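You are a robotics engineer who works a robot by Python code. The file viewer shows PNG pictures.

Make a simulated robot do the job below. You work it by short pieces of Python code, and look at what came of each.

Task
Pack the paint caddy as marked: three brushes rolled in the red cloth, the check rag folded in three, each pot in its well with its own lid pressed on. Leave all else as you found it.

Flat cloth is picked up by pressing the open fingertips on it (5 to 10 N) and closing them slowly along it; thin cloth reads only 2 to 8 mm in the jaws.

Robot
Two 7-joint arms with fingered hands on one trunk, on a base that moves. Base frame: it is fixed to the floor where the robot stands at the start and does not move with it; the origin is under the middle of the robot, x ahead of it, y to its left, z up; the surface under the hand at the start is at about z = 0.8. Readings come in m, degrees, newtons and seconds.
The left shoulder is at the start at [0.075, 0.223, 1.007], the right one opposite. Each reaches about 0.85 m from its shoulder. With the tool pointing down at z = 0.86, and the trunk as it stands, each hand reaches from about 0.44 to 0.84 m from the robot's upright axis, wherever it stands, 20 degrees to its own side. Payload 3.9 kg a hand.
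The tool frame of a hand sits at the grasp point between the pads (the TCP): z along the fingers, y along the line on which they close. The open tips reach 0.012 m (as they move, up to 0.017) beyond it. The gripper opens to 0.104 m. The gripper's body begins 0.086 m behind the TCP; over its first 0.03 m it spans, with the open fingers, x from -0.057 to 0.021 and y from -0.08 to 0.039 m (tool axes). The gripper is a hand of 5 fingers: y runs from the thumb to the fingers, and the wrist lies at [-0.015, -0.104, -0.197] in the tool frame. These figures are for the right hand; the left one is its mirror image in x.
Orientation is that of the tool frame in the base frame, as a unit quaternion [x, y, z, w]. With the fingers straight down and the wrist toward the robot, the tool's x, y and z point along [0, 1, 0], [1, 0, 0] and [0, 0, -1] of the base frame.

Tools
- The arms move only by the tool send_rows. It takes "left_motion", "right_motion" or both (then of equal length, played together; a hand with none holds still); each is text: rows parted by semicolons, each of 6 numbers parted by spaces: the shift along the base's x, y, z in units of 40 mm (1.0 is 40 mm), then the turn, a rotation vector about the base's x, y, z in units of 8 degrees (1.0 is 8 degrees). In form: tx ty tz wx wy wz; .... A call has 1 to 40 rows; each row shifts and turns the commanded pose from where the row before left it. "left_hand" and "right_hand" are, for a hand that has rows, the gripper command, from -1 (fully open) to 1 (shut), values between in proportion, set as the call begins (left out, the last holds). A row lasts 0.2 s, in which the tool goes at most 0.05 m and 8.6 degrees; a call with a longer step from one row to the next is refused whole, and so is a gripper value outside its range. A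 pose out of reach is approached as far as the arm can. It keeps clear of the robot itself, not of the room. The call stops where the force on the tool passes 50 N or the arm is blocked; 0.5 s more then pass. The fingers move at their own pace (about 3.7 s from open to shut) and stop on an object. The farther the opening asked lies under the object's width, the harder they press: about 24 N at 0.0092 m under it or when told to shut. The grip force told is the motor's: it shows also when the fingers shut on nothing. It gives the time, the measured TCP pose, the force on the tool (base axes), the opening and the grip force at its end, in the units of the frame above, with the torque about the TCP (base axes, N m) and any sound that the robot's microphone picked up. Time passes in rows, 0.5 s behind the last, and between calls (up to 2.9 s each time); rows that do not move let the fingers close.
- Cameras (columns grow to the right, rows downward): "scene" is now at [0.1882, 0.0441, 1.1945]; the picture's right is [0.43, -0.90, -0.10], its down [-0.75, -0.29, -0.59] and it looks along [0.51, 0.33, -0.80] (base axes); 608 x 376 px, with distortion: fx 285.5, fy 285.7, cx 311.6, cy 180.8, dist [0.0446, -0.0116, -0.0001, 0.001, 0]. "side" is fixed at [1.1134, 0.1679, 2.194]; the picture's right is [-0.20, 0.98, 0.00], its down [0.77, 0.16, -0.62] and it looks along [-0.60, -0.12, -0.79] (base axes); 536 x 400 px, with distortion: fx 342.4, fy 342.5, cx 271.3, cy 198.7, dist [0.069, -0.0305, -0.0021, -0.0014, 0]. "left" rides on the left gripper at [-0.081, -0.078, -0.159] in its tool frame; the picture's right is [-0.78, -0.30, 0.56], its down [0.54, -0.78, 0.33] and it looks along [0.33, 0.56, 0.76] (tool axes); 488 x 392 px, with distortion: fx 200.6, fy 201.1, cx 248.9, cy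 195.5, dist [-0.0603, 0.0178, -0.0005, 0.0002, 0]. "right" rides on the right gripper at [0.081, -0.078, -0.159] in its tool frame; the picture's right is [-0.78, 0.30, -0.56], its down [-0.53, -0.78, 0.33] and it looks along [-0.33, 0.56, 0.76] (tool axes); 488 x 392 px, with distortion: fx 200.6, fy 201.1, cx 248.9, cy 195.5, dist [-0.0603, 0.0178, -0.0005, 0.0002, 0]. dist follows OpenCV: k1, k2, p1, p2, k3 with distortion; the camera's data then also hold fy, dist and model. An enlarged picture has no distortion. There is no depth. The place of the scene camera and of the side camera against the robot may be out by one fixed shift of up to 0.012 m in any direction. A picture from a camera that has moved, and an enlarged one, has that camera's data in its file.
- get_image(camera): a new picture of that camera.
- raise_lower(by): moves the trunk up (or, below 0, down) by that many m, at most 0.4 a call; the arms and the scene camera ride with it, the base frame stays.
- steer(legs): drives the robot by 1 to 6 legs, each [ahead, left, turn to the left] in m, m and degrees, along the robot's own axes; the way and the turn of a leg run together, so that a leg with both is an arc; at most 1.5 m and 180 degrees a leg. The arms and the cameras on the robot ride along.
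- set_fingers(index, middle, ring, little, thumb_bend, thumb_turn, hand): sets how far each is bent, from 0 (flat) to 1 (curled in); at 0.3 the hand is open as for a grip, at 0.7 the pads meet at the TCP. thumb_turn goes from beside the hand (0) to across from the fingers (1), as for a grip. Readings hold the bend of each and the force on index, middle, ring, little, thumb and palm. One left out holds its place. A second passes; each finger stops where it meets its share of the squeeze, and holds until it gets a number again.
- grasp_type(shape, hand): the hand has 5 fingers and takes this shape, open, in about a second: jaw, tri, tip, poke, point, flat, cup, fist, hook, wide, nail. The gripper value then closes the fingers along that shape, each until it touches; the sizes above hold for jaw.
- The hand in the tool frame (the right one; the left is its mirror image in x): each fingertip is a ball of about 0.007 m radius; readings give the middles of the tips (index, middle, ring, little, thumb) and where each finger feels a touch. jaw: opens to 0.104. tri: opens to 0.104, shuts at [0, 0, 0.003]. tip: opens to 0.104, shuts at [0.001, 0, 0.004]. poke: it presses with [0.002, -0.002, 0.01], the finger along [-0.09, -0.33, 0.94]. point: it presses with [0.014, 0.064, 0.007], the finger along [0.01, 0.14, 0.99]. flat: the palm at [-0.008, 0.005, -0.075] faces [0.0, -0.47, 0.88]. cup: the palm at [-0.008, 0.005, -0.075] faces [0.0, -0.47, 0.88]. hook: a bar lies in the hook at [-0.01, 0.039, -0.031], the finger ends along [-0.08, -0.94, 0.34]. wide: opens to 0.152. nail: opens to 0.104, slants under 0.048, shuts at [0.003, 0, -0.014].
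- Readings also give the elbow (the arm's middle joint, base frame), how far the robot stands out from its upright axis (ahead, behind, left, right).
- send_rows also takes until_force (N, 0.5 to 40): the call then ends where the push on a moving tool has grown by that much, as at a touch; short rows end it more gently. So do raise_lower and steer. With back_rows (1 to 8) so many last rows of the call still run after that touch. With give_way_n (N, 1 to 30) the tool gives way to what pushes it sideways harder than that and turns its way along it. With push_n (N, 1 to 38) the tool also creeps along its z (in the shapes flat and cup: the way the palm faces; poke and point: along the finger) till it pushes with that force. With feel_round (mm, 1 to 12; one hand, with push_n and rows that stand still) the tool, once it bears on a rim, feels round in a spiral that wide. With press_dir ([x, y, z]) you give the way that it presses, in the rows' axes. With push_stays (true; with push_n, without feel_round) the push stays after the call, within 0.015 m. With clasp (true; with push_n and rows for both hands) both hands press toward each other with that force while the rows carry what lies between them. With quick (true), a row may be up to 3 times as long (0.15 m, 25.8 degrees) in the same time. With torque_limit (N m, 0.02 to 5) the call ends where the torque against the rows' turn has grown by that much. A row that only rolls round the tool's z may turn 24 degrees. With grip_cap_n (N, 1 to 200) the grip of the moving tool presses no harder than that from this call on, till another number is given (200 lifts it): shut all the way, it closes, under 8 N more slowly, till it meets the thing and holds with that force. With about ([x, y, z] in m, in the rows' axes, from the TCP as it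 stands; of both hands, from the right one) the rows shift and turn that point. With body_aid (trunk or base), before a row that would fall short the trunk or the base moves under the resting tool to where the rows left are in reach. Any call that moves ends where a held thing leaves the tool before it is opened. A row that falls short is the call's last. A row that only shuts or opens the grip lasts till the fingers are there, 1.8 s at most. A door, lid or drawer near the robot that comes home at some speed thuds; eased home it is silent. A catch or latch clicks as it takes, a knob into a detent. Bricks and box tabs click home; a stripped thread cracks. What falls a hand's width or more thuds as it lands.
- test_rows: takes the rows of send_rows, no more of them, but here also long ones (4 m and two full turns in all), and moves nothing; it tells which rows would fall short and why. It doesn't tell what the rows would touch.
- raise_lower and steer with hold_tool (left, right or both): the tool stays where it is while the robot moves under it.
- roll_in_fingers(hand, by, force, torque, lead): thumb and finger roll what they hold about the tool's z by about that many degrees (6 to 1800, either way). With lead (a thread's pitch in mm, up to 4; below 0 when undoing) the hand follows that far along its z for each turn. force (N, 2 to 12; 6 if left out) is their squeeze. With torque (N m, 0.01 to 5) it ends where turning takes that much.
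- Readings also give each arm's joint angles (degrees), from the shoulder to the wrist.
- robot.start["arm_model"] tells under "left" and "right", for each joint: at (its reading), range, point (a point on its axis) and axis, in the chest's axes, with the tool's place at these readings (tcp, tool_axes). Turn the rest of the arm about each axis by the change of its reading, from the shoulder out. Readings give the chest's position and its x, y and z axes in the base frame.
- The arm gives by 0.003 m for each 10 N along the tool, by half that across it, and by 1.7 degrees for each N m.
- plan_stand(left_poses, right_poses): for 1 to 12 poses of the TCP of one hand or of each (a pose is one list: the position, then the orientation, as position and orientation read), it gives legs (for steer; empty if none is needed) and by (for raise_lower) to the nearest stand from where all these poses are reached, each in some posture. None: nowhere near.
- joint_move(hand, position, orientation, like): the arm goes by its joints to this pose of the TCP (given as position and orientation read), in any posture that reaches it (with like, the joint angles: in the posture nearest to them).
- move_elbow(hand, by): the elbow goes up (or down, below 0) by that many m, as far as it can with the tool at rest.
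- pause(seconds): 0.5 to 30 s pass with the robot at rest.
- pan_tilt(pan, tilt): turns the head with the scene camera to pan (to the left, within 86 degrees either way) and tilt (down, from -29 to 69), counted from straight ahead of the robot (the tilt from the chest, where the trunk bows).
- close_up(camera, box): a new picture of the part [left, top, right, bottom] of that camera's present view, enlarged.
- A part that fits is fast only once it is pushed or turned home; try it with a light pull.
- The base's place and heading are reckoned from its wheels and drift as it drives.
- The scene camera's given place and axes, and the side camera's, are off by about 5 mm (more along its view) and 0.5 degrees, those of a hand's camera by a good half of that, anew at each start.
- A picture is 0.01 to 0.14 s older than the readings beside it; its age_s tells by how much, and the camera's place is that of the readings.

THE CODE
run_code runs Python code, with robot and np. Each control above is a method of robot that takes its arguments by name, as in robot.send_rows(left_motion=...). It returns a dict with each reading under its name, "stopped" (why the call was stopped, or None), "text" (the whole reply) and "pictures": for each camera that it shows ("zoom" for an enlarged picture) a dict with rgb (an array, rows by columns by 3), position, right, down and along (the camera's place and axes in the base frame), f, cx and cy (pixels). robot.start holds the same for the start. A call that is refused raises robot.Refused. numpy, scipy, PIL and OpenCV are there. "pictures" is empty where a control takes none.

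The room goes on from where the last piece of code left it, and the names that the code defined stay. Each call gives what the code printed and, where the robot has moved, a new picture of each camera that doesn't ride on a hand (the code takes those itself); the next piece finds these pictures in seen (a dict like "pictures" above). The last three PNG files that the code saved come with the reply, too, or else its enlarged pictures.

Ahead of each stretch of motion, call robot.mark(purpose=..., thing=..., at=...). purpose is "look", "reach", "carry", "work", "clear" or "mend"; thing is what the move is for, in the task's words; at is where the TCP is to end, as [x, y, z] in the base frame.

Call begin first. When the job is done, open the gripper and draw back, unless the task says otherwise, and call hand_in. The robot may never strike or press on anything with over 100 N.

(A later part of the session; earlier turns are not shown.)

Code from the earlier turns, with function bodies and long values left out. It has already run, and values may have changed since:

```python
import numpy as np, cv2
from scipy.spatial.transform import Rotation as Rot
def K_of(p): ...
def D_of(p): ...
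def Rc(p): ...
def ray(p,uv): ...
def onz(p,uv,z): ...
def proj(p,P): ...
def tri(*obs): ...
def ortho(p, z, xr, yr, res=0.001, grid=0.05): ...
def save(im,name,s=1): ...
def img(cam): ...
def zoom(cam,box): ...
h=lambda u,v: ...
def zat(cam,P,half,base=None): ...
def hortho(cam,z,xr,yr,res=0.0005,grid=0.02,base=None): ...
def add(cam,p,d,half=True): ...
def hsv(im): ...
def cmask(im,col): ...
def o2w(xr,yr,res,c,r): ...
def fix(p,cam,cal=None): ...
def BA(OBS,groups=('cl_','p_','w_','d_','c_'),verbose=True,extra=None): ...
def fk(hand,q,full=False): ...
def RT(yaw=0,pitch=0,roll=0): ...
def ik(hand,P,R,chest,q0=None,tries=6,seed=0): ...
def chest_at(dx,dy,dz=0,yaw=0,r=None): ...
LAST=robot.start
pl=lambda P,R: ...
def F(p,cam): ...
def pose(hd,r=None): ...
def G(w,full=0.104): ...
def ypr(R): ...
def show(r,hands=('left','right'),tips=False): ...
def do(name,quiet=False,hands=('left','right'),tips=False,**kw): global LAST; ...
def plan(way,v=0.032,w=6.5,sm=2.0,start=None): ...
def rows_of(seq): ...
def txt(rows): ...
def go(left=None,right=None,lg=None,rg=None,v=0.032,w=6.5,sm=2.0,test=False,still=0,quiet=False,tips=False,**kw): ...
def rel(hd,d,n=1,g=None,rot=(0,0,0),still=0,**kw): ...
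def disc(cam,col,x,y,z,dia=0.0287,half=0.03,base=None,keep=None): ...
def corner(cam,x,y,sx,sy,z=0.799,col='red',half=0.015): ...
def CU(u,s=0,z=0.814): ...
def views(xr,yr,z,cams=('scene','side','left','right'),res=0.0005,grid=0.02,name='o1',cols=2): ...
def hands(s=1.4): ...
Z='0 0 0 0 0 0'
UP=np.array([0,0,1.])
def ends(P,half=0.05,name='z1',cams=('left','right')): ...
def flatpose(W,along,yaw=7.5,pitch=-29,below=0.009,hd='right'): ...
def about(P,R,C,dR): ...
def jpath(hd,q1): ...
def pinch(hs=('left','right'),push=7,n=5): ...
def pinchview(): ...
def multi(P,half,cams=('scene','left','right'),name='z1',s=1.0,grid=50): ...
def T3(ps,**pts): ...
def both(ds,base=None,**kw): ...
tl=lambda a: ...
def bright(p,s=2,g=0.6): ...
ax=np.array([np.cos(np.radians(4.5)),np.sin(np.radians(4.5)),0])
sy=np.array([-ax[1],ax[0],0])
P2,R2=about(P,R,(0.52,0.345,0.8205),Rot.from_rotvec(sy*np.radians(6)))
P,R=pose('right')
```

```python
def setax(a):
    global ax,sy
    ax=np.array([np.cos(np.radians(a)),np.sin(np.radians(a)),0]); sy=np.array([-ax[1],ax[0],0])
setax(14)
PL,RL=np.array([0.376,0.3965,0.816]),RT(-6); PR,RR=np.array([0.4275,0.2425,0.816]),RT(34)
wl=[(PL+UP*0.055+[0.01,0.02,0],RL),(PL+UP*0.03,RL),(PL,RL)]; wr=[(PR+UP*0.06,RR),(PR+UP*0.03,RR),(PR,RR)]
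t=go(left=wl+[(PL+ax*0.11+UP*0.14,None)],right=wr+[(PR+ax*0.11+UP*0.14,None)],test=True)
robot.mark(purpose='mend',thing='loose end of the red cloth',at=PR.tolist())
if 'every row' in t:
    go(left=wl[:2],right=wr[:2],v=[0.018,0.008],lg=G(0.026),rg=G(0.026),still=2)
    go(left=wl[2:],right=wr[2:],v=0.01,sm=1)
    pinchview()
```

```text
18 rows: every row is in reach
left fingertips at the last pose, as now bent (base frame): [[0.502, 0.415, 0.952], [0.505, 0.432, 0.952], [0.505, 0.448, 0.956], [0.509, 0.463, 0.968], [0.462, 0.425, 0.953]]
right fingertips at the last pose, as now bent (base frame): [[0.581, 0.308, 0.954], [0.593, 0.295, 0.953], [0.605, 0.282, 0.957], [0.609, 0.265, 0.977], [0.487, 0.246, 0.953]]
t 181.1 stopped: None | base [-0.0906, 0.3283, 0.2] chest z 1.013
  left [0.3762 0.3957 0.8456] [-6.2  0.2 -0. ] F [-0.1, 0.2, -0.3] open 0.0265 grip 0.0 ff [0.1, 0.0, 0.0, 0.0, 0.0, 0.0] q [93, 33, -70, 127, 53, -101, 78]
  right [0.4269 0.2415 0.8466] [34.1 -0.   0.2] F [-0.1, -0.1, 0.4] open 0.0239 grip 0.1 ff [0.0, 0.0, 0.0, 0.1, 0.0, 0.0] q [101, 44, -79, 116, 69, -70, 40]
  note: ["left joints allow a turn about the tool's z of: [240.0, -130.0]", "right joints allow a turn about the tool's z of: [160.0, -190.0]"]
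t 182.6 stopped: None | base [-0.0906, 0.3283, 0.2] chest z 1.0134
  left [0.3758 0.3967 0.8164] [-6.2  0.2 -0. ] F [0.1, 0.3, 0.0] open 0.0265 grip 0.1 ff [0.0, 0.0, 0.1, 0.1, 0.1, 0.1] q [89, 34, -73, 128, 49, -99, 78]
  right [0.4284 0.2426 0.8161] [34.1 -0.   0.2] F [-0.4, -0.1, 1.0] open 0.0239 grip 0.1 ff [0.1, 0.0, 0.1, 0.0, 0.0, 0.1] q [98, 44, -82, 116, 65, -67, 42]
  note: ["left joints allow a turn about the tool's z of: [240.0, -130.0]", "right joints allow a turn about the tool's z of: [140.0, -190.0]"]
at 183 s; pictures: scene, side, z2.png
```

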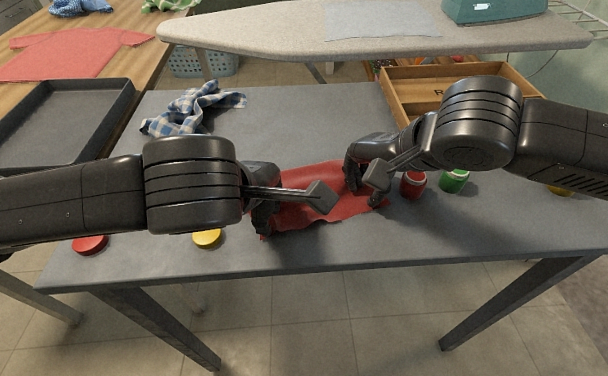

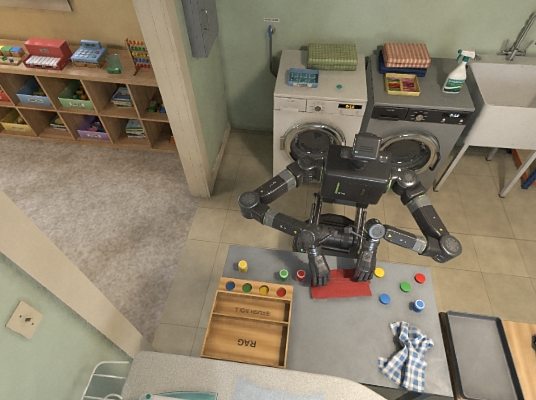

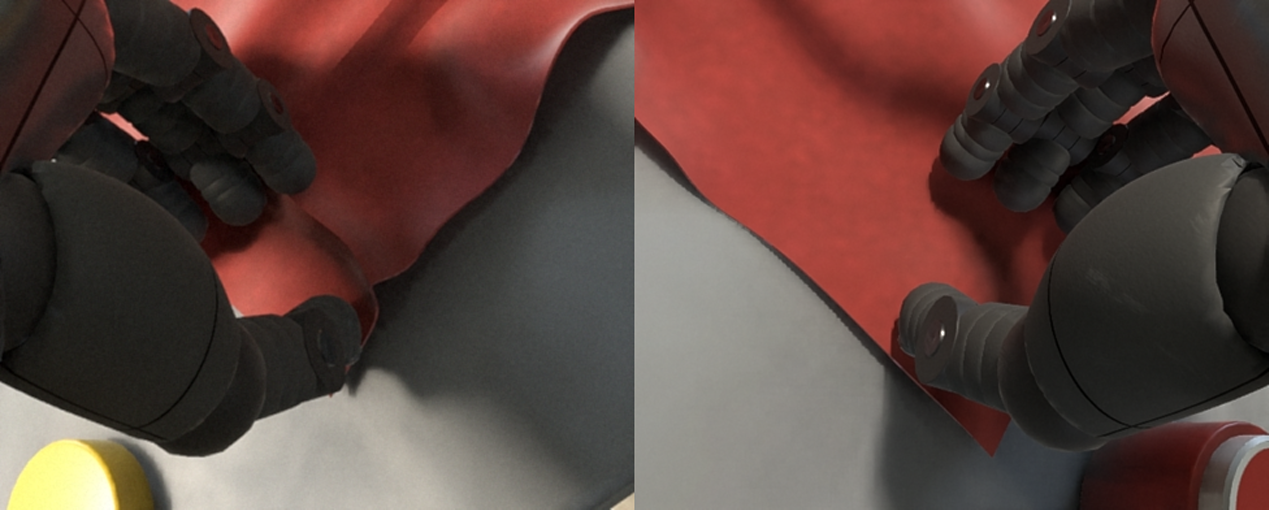

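```python
def pinch2(hs=('left','right'),push=7,shift=0.008,n=5,cap=20):
    a={hd+'_motion':';'.join([Z]*3) for hd in hs}
    r=do('send_rows',push_n=push,hands=hs,**a); print('   torque',[r[hd+'_wrist_torque'] for hd in hs])
    a={}
    for hd in hs:
        d=pose(hd)[1].apply([0,1,0]); d[2]=0
        a[hd+'_motion']=txt([np.r_[d*shift/n/0.04,0,0,0]]*n+[np.zeros(6)]*3); a[hd+'_hand']=1
    r=do('send_rows',push_n=push,grip_cap_n=cap,hands=hs,**a)
pinch2(shift=0.007)
L0,R0=pose('left')[0],pose('right')[0]
go(left=[(L0+ax*0.008+UP*0.04,None)],right=[(R0+ax*0.008+UP*0.04,None)],v=0.01,sm=1)
hands(); save(bright(zat('scene',[0.44,0.33,0.82],0.12),g=0.8),'z2')
```

```text
t 183.7 stopped: None | base [-0.0906, 0.3283, 0.2] chest z 1.0137
  left [0.3755 0.3967 0.8119] [-6.2 -0.  -0.2] F [-0.6, -0.4, 9.0] open 0.027 grip 0.0 ff [0.0, 0.1, 0.0, 0.0, 0.5, 0.1] q [88, 34, -73, 128, 48, -98, 78]
  right [0.4276 0.2428 0.8125] [34.1 -0.1  0.2] F [-0.6, -0.5, 5.1] open 0.0241 grip 0.0 ff [0.0, 0.0, 0.0, 0.1, 0.0, 0.0] q [98, 44, -82, 116, 64, -66, 42]
  note: ["left joints allow a turn about the tool's z of: [240.0, -90.0]", "right joints allow a turn about the tool's z of: [140.0, -190.0]"]
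   torque [[0.01, 0.1, 0.02], [-0.04, 0.02, 0.0]]
t 185.9 stopped: None | base [-0.0906, 0.3283, 0.2] chest z 1.0134
  left [0.3832 0.3961 0.813 ] [-6.2 -0.  -0.2] F [-0.5, 0.1, 5.1] open 0.0 grip 19.9 ff [0.0, 0.0, 0.0, 0.1, 0.1, 0.1] q [89, 34, -73, 126, 48, -98, 77]
  right [0.434  0.2461 0.8123] [34.1 -0.1  0.2] F [-1.5, -0.7, 6.7] open 0.0 grip 19.7 ff [0.0, 0.2, 0.0, 0.1, 0.0, 0.0] q [98, 43, -82, 114, 65, -66, 41]
  note: ["left joints allow a turn about the tool's z of: [240.0, -130.0]", "right joints allow a turn about the tool's z of: [140.0, -190.0]"]
t 187.7 stopped: None | base [-0.0906, 0.3283, 0.2] chest z 1.0133
  left [0.3916 0.398  0.85  ] [-5.7 -0.2  0.1] F [-0.1, 0.0, -0.4] open 0.0 grip 20.1 ff [0.0, 0.0, 0.0, 0.1, 0.0, 0.0] q [92, 33, -69, 125, 53, -101, 75]
  right [0.4422 0.2486 0.8496] [34.1 -0.   0.2] F [-0.3, -0.2, -0.1] open 0.0 grip 19.7 ff [0.0, 0.0, 0.0, 0.0, 0.1, 0.0] q [101, 42, -79, 112, 70, -69, 39]
  note: ["left joints allow a turn about the tool's z of: [230.0, -130.0]", "right joints allow a turn about the tool's z of: [170.0, -180.0]"]
at 188 s; pictures: scene, side, h.png, z2.png
```

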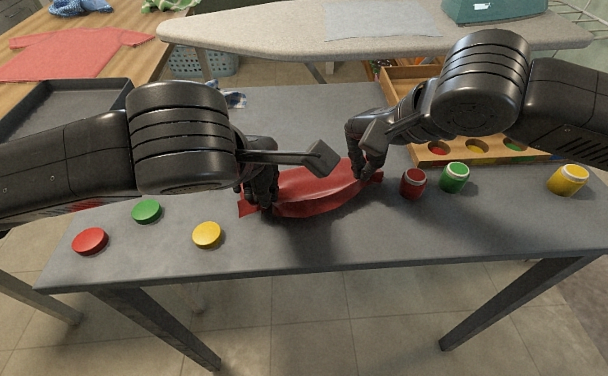

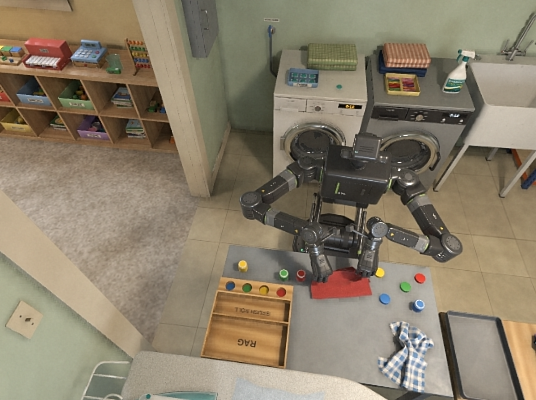

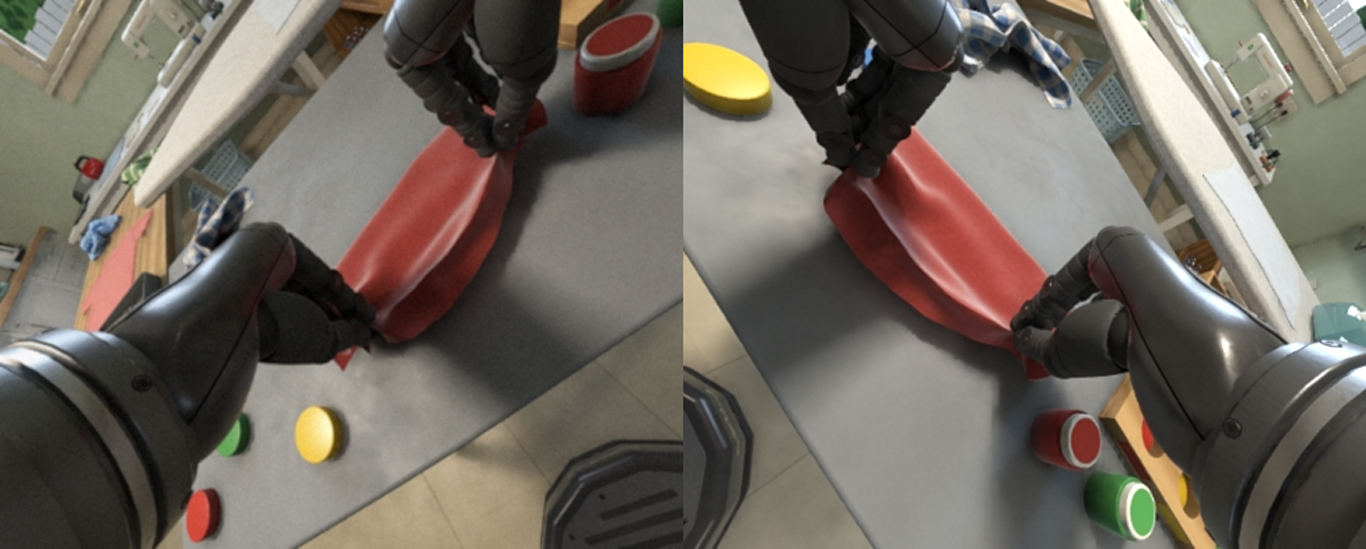

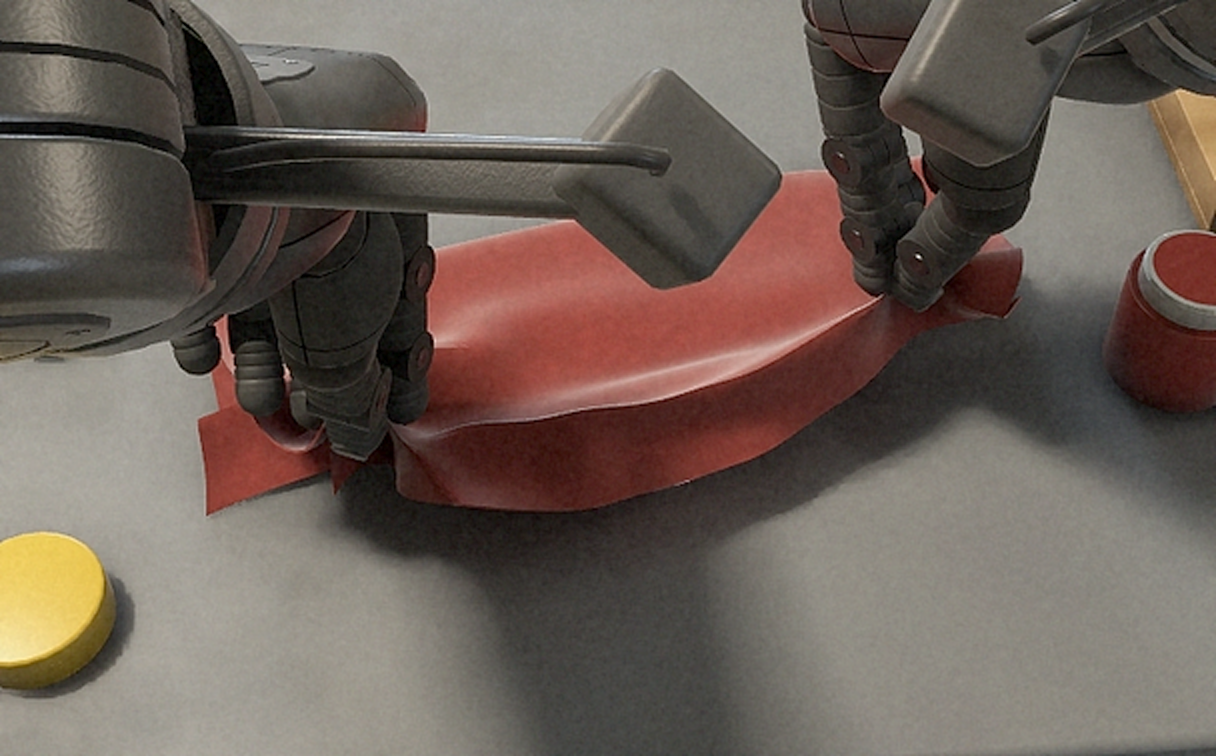

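```python
L2,R2=pose('left')[0],pose('right')[0]
both([(0.03,0.04),(0.08,0.06)],v=0.012,sm=1)
hands(); ps=multi([[0.43,0.44,0.81],[0.48,0.23,0.81]],0.05)
```

```text
t 190.2 stopped: None | base [-0.0906, 0.3283, 0.2] chest z 1.0128
  left [0.4686 0.4176 0.9102] [-5.8 -0.3  0. ] F [-0.3, 0.0, -0.1] open 0.0 grip 20.0 ff [0.0, 0.1, 0.1, 0.0, 0.0, 0.0] q [99, 32, -65, 108, 58, -96, 61]
  right [0.5201 0.2683 0.9097] [34.1  0.1  0.2] F [-0.3, -0.2, 0.1] open 0.0 grip 20.3 ff [0.1, 0.1, 0.0, 0.0, 0.0, 0.0] q [108, 31, -77, 90, 78, -71, 27]
  note: ["left joints allow a turn about the tool's z of: [150.0, -140.0]", "right joints allow a turn about the tool's z of: [140.0, -90.0]"]
at 190 s; pictures: scene, side, z1.png, z2.png, z3.png
```

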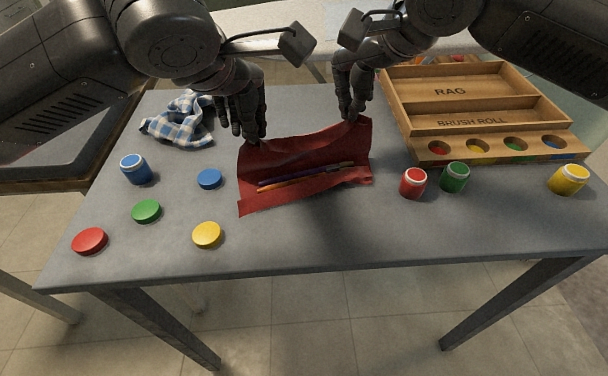

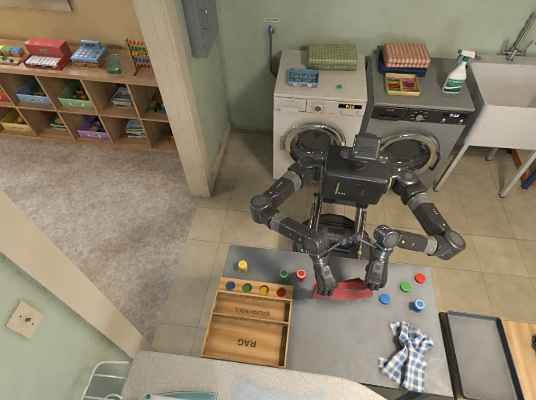

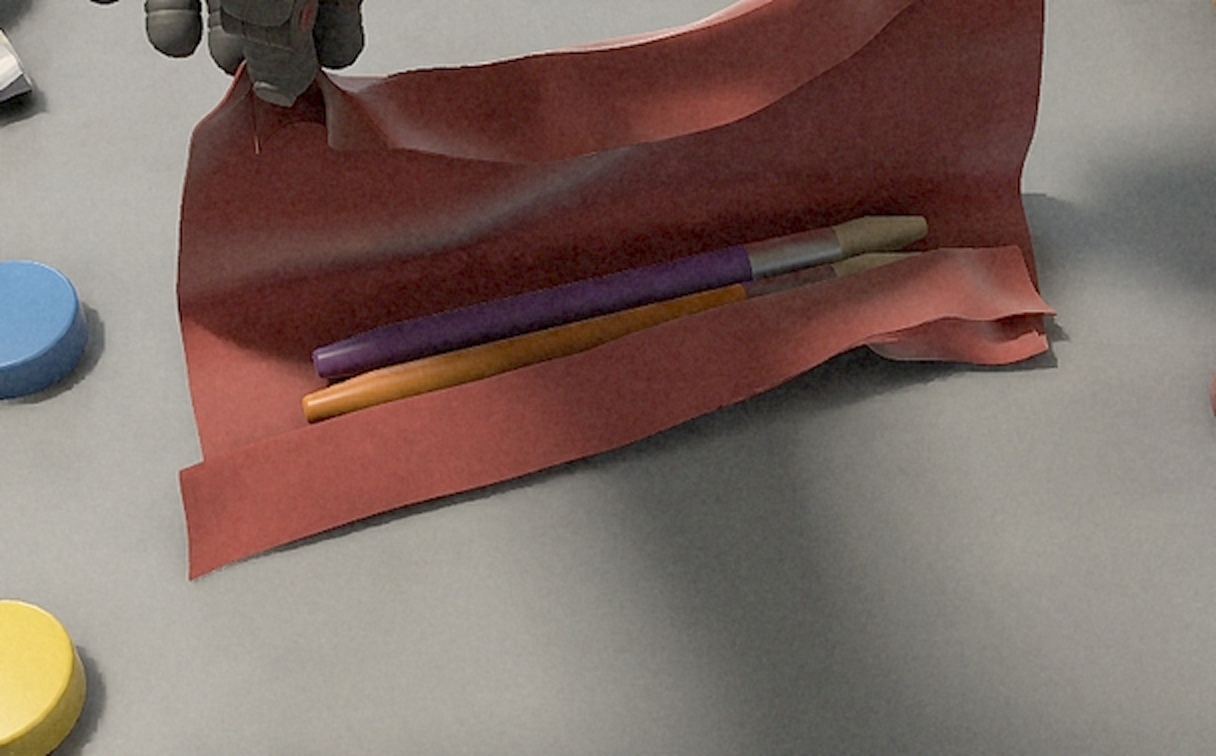

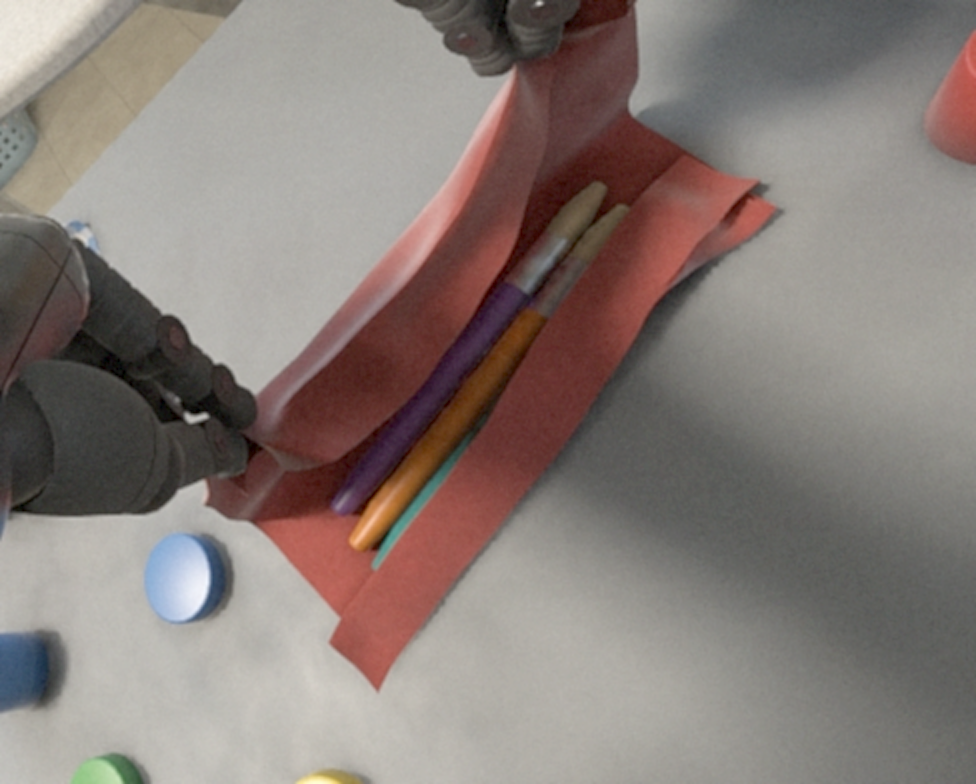

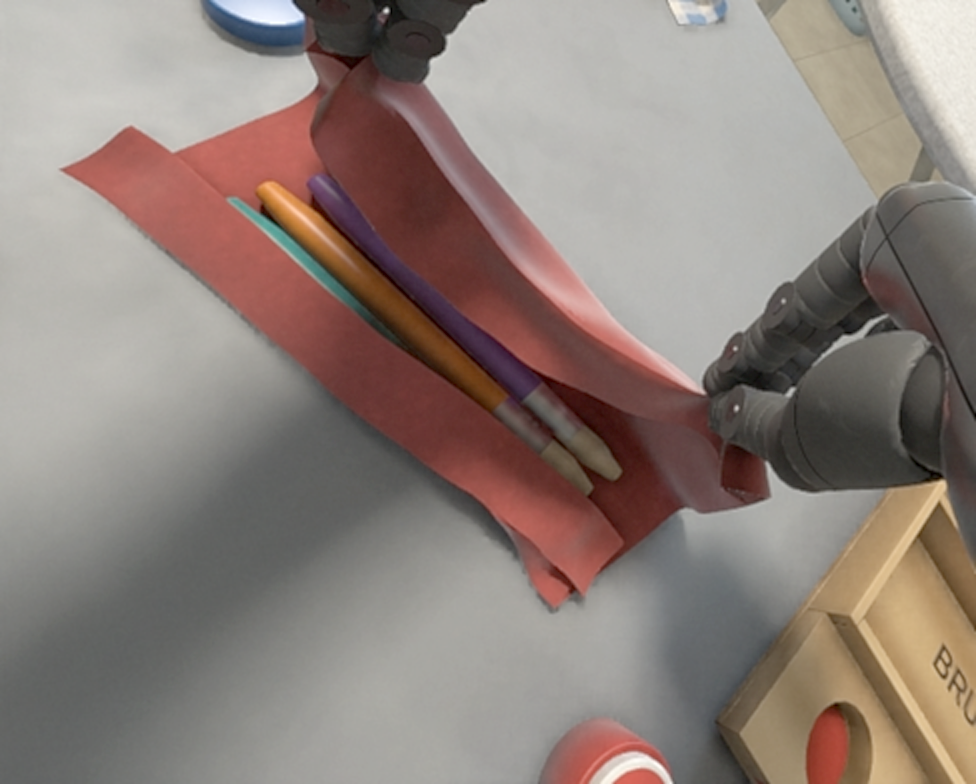

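```python
T3(ps,p_handle=[(317,362),(341,506),(316,183)],p_tip=[(925,227),(598,187),(614,474)],o_handle=[(307,409),(358,541),(265,190)],t_handle=[None,(377,565),(233,201)],
 lipL=[(181,470),(330,644),(130,127)],hemL=[(189,579),(380,690),(61,170)],lipR=[(1017,246),(686,155),(624,545)],footR=[(1021,190),(629,113),(680,508)])
```

```text
p_handle (array([0.4569, 0.425 , 0.8008]), [0.0019, 0.0014, 0.0006])
p_tip (array([0.5101, 0.2521, 0.8017]), [0.0001, 0.0002, 0.0])
o_handle (array([0.4399, 0.4259, 0.8012]), [0.0015, 0.0013, 0.0005])
t_handle (array([0.428 , 0.422 , 0.8036]), [0.0006, 0.0006])
lipL (array([0.4107, 0.454 , 0.8119]), [0.0007, 0.0009, 0.0007])
hemL (array([0.389 , 0.4511, 0.7943]), [0.0012, 0.0013, 0.0004])
lipR (array([0.4965, 0.2258, 0.8077]), [0.0016, 0.0005, 0.0014])
footR (array([0.5338, 0.2186, 0.7947]), [0.0011, 0.0008, 0.0004])
at 190 s; pictures: none, as the robot has not moved
```

```python
robot.mark(purpose='work',thing='wrap the red cloth round the brushes',at=[0.41,0.235,0.825])
setax(17); L2,R2=pose('left')[0],pose('right')[0]
both([(-0.008,0.011),(-0.035,0.008),(-0.062,-0.004),(-0.10,-0.041),(-0.111,-0.066)],v=0.012,sm=1.2)
hands(); save(bright(zat('side',[0.43,0.33,0.81],0.12),g=0.8),'z1'); save(bright(zat('scene',[0.42,0.33,0.82],0.12),g=0.8),'z2')
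```

```text
t 193.6 stopped: None | base [-0.0906, 0.3283, 0.2] chest z 1.0131
  left [0.3628 0.385  0.8432] [-5.7 -0.3  0. ] F [-0.1, 0.0, -0.1] open 0.0 grip 20.1 ff [0.0, 0.1, 0.0, 0.1, 0.0, 0.1] q [95, 31, -74, 129, 54, -102, 83]
  right [0.4141 0.2353 0.8434] [34.1 -0.   0.2] F [-0.1, -0.2, 0.4] open 0.0 grip 20.3 ff [0.0, 0.1, 0.0, 0.1, 0.0, 0.0] q [101, 46, -80, 119, 69, -70, 42]
  note: ["left joints allow a turn about the tool's z of: [240.0, -130.0]", "right joints allow a turn about the tool's z of: [160.0, -200.0]"]
at 194 s; pictures: scene, side, h.png, z1.png, z2.png
```

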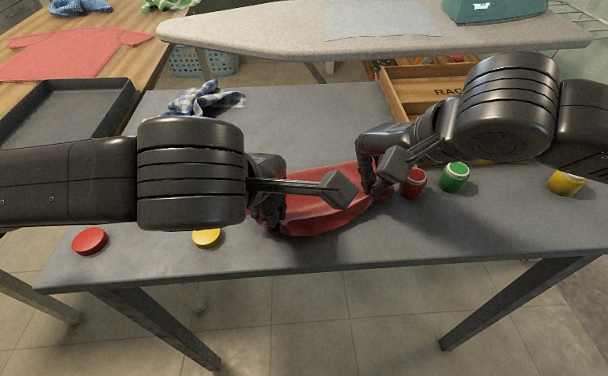

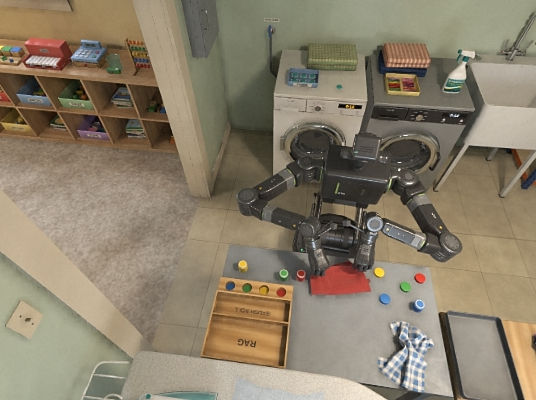

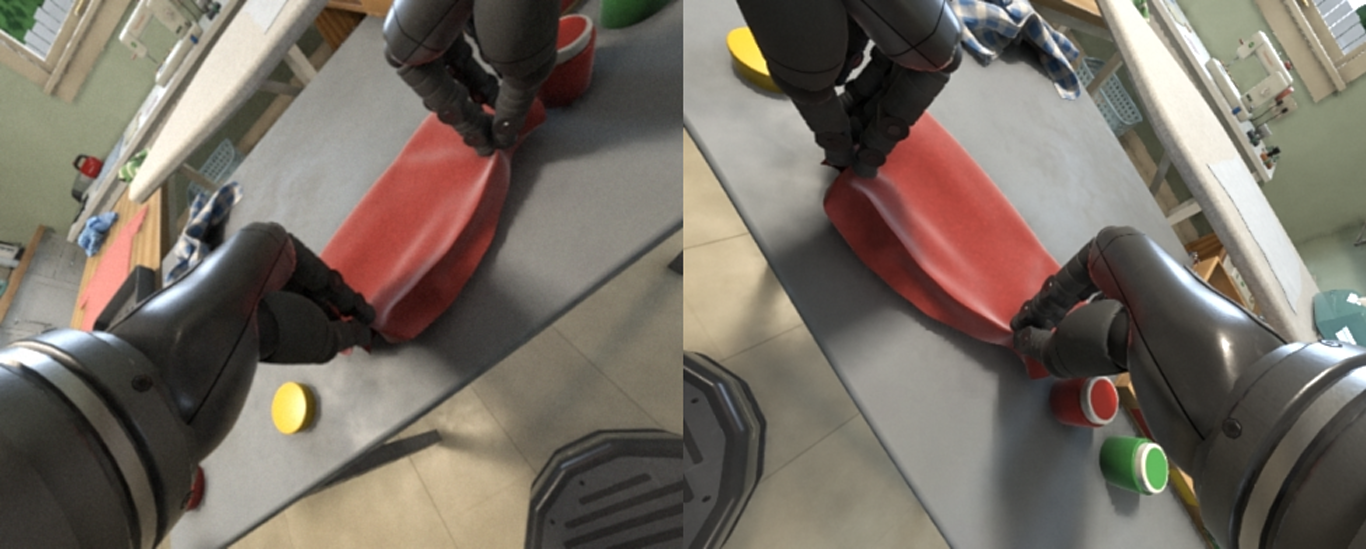

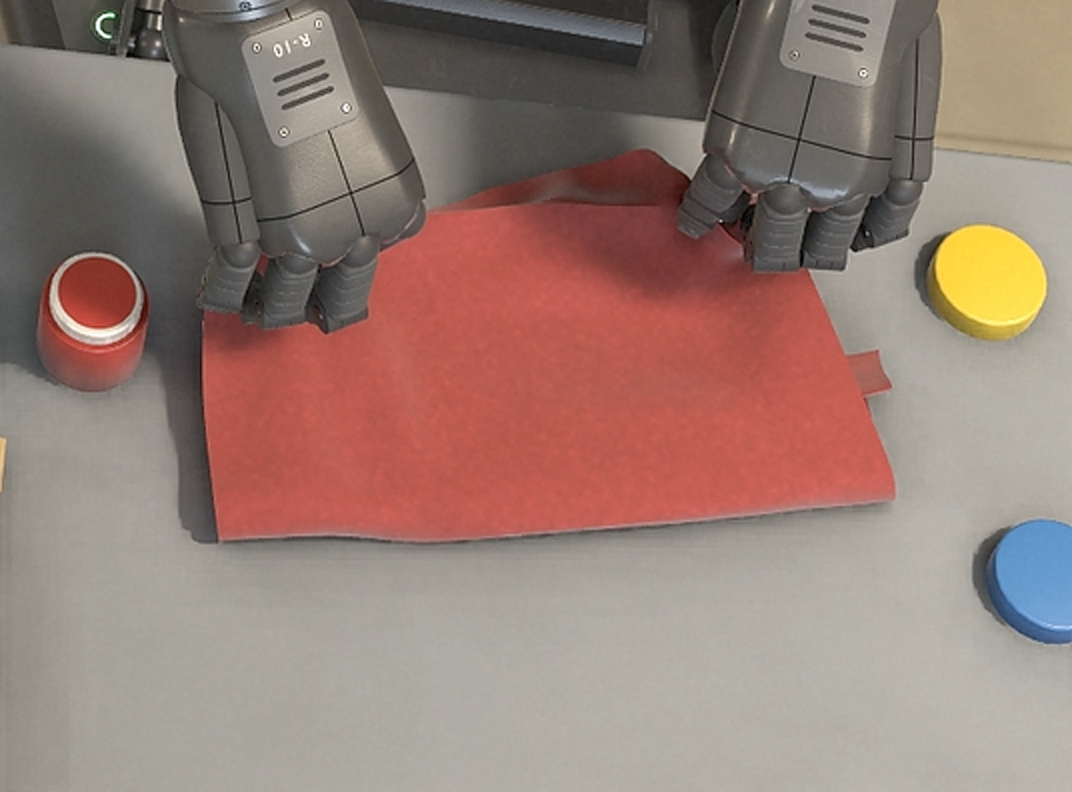

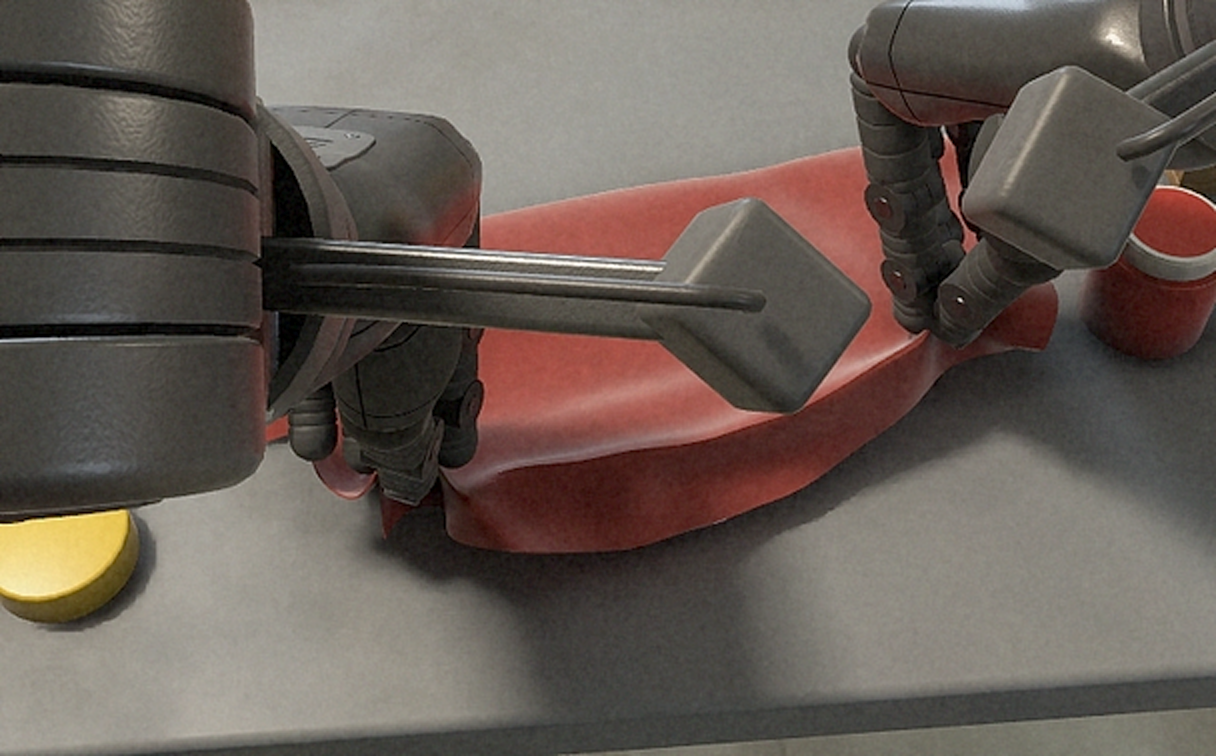

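```python
L2,R2=pose('left')[0],pose('right')[0]
both([(0.002,-0.017)],v=0.008,sm=1,quiet=True)
robot.mark(purpose='clear',thing='red cloth',at=[0.46,0.335,0.87])
L2,R2=pose('left')[0],pose('right')[0]
both([(0,0.002)],sm=1,lg=G(0.024),rg=G(0.024),still=3,quiet=True)
go(left=[(L2+UP*0.045,None),((0.47,0.56,0.90),RT(-50))],right=[(R2+UP*0.045,None),((0.45,0.27,0.885),RT(25))],v=[0.015,0.032])
views((0.30,0.56),(0.17,0.50),0.808,res=0.0005)
save(bright(zat('left',[0.43,0.445,0.81],0.045)),'z1')
```

```text
t 199.3 stopped: None | base [-0.0906, 0.3283, 0.2] chest z 1.0141
  left [0.4701 0.5615 0.8996] [-50.3   0.1   0. ] F [-0.1, 0.0, -0.1] open 0.0245 grip 0.1 ff [0.1, 0.0, 0.1, 0.0, 0.0, 0.1] q [93, 55, -59, 97, 94, -77, -10]
  right [0.4506 0.2709 0.8844] [24.7  0.4 -0.1] F [-0.3, -0.3, 0.3] open 0.0238 grip 0.1 ff [0.1, 0.0, 0.0, 0.0, 0.1, 0.0] q [106, 35, -79, 109, 68, -77, 51]
  note: ["left joints allow a turn about the tool's z of: [140.0, -200.0]", "right joints allow a turn about the tool's z of: [160.0, -180.0]"]
at 199 s; pictures: scene, side, o1.png, z1.png
```

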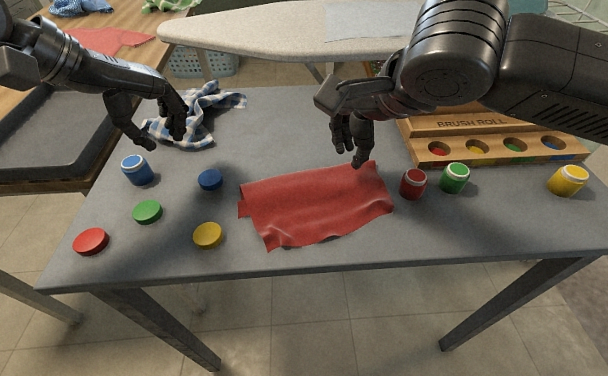

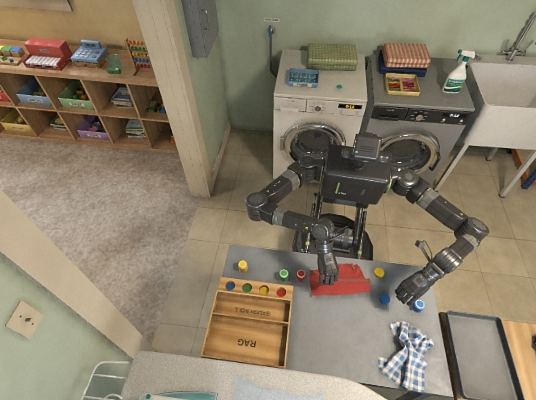

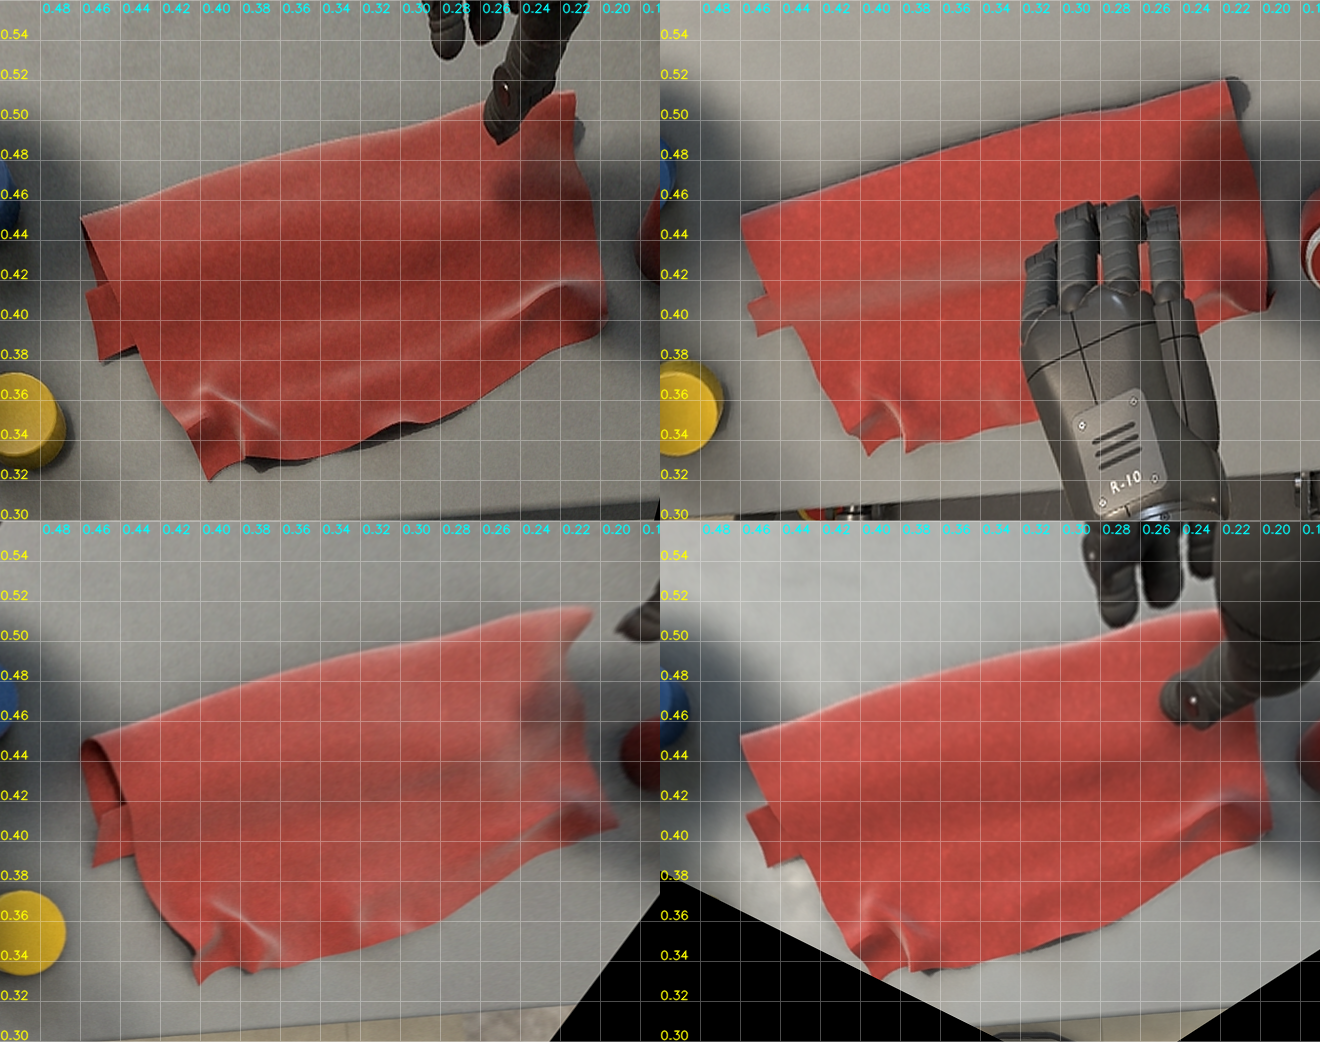

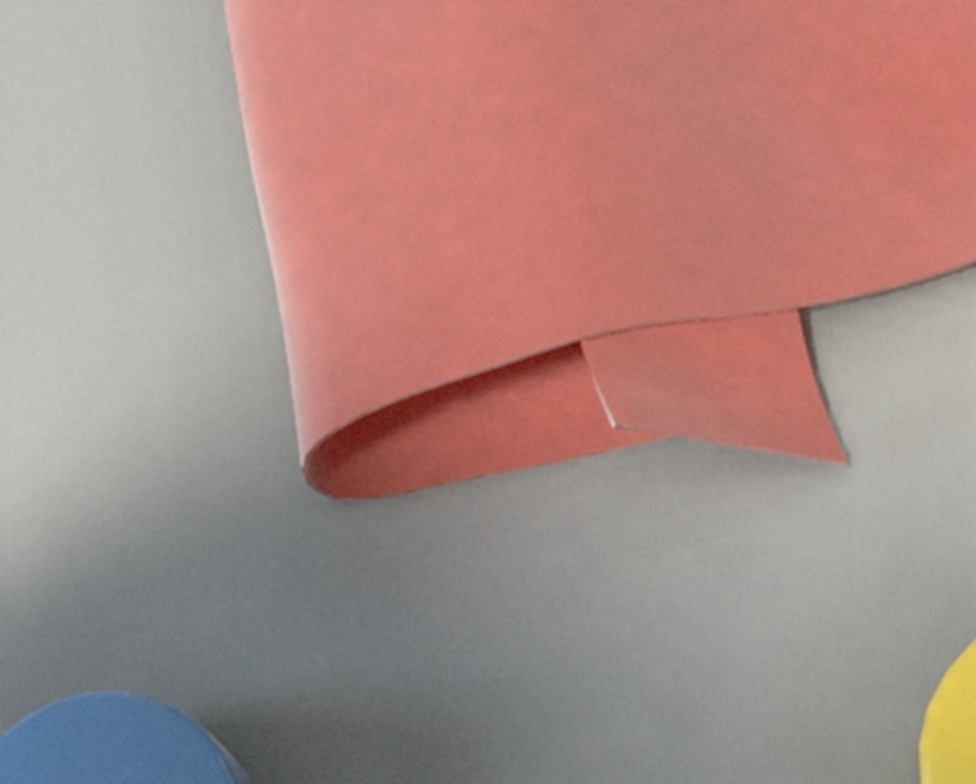

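```python
setax(15.5)
Pg=np.array([0.4615,0.334,0.8135]); Rg=RT(15.5)
robot.mark(purpose='reach',thing='brush roll',at=Pg.tolist())
go(right=[(Pg+UP*0.04,Rg),(Pg+UP*0.012,Rg)],v=[0.02,0.01],rg=G(0.058),quiet=True)
rel('right',(0,0,-0.014),n=6,until_force=3,tips=True); print(LAST['right_wrist_torque'])
save(bright(zat('right',Pg,0.06),g=0.8),'z1'); save(bright(zat('left',Pg,0.07),g=0.8),'z2')
```

```text
t 203.5 stopped: None | base [-0.0906, 0.3283, 0.2] chest z 1.0131
  right [0.4611 0.3333 0.8128] [15.6 -0.2 -0.1] F [-0.5, -0.1, 1.1] open 0.058 grip 0.0 ff [0.1, 0.0, 0.0, 0.0, 0.1, 0.0] q [101, 23, -86, 104, 54, -78, 68]
    tips [[0.0059, 0.0356, 0.0035], [-0.0112, 0.0359, 0.0046], [-0.0273, 0.0361, 0.0006], [-0.0422, 0.039, -0.0113], [0.0001, -0.0368, 0.0039]] [0.48, 0.48, 0.48, 0.48, 0.48, 1.0]
  note: ["right joints allow a turn about the tool's z of: [140.0, -150.0]"]
[0.0, 0.02, -0.01]
at 204 s; pictures: scene, side, z1.png, z2.png
```

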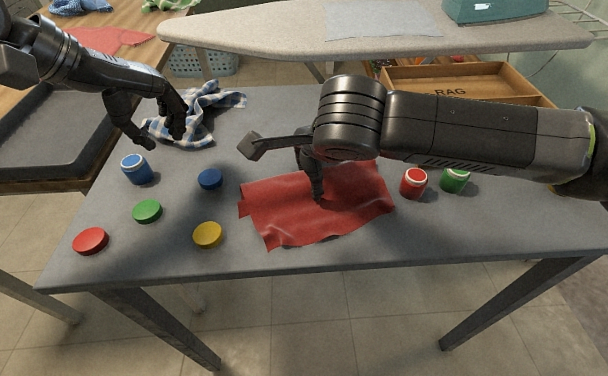

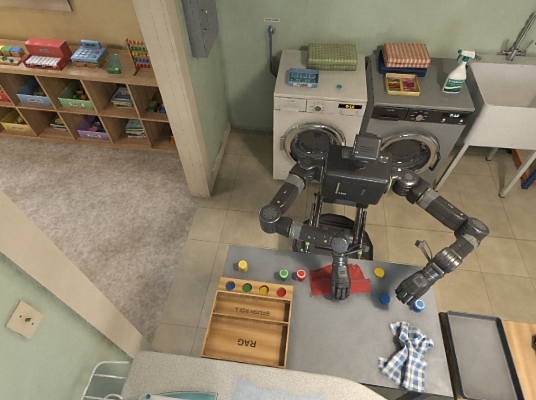

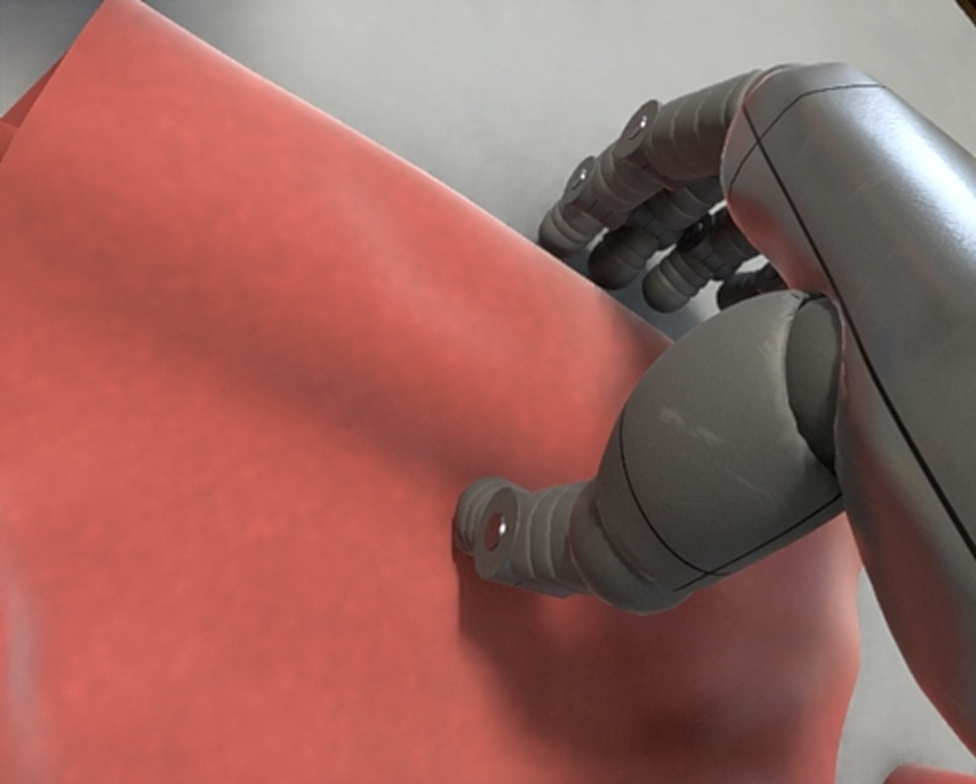

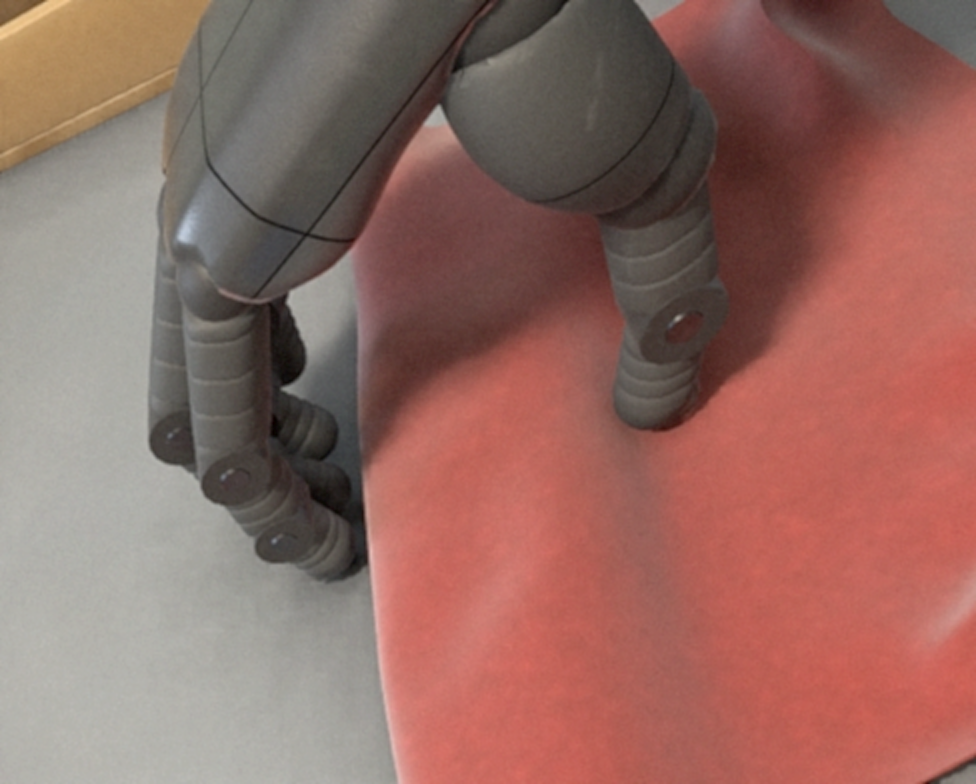

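```python
rel('right',(0,0,0),n=5,g=G(0.02),rot=sy*1.5,push_n=2,grip_cap_n=10,still=2,tips=True); print(LAST['right_wrist_torque'])
save(bright(zat('right',Pg,0.08),g=0.8),'z1'); save(bright(zat('left',Pg+[0,0.04,0],0.09),g=0.8),'z2'); save(bright(zat('side',[0.43,0.33,0.81],0.12),g=0.8),'z3')
```

```text
t 205.4 stopped: None | base [-0.0906, 0.3283, 0.2] chest z 1.0132
  right [0.4609 0.3339 0.8125] [15.5  1.4  0.2] F [0.3, 0.0, 2.0] open 0.0189 grip 5.0 ff [0.2, 0.1, 0.1, 0.0, 0.0, 0.1] q [101, 23, -86, 103, 56, -79, 67]
    tips [[0.0062, 0.0148, 0.0041], [-0.011, 0.0147, 0.0043], [-0.0274, 0.0199, -0.0004], [-0.0432, 0.0135, -0.0114], [0.0011, -0.0142, 0.002]] [0.64, 0.64, 0.61, 0.67, 0.62, 1.0]
  note: ["right joints allow a turn about the tool's z of: [140.0, -150.0]"]
[0.01, 0.0, 0.01]
at 206 s; pictures: scene, side, z1.png, z2.png, z3.png
```

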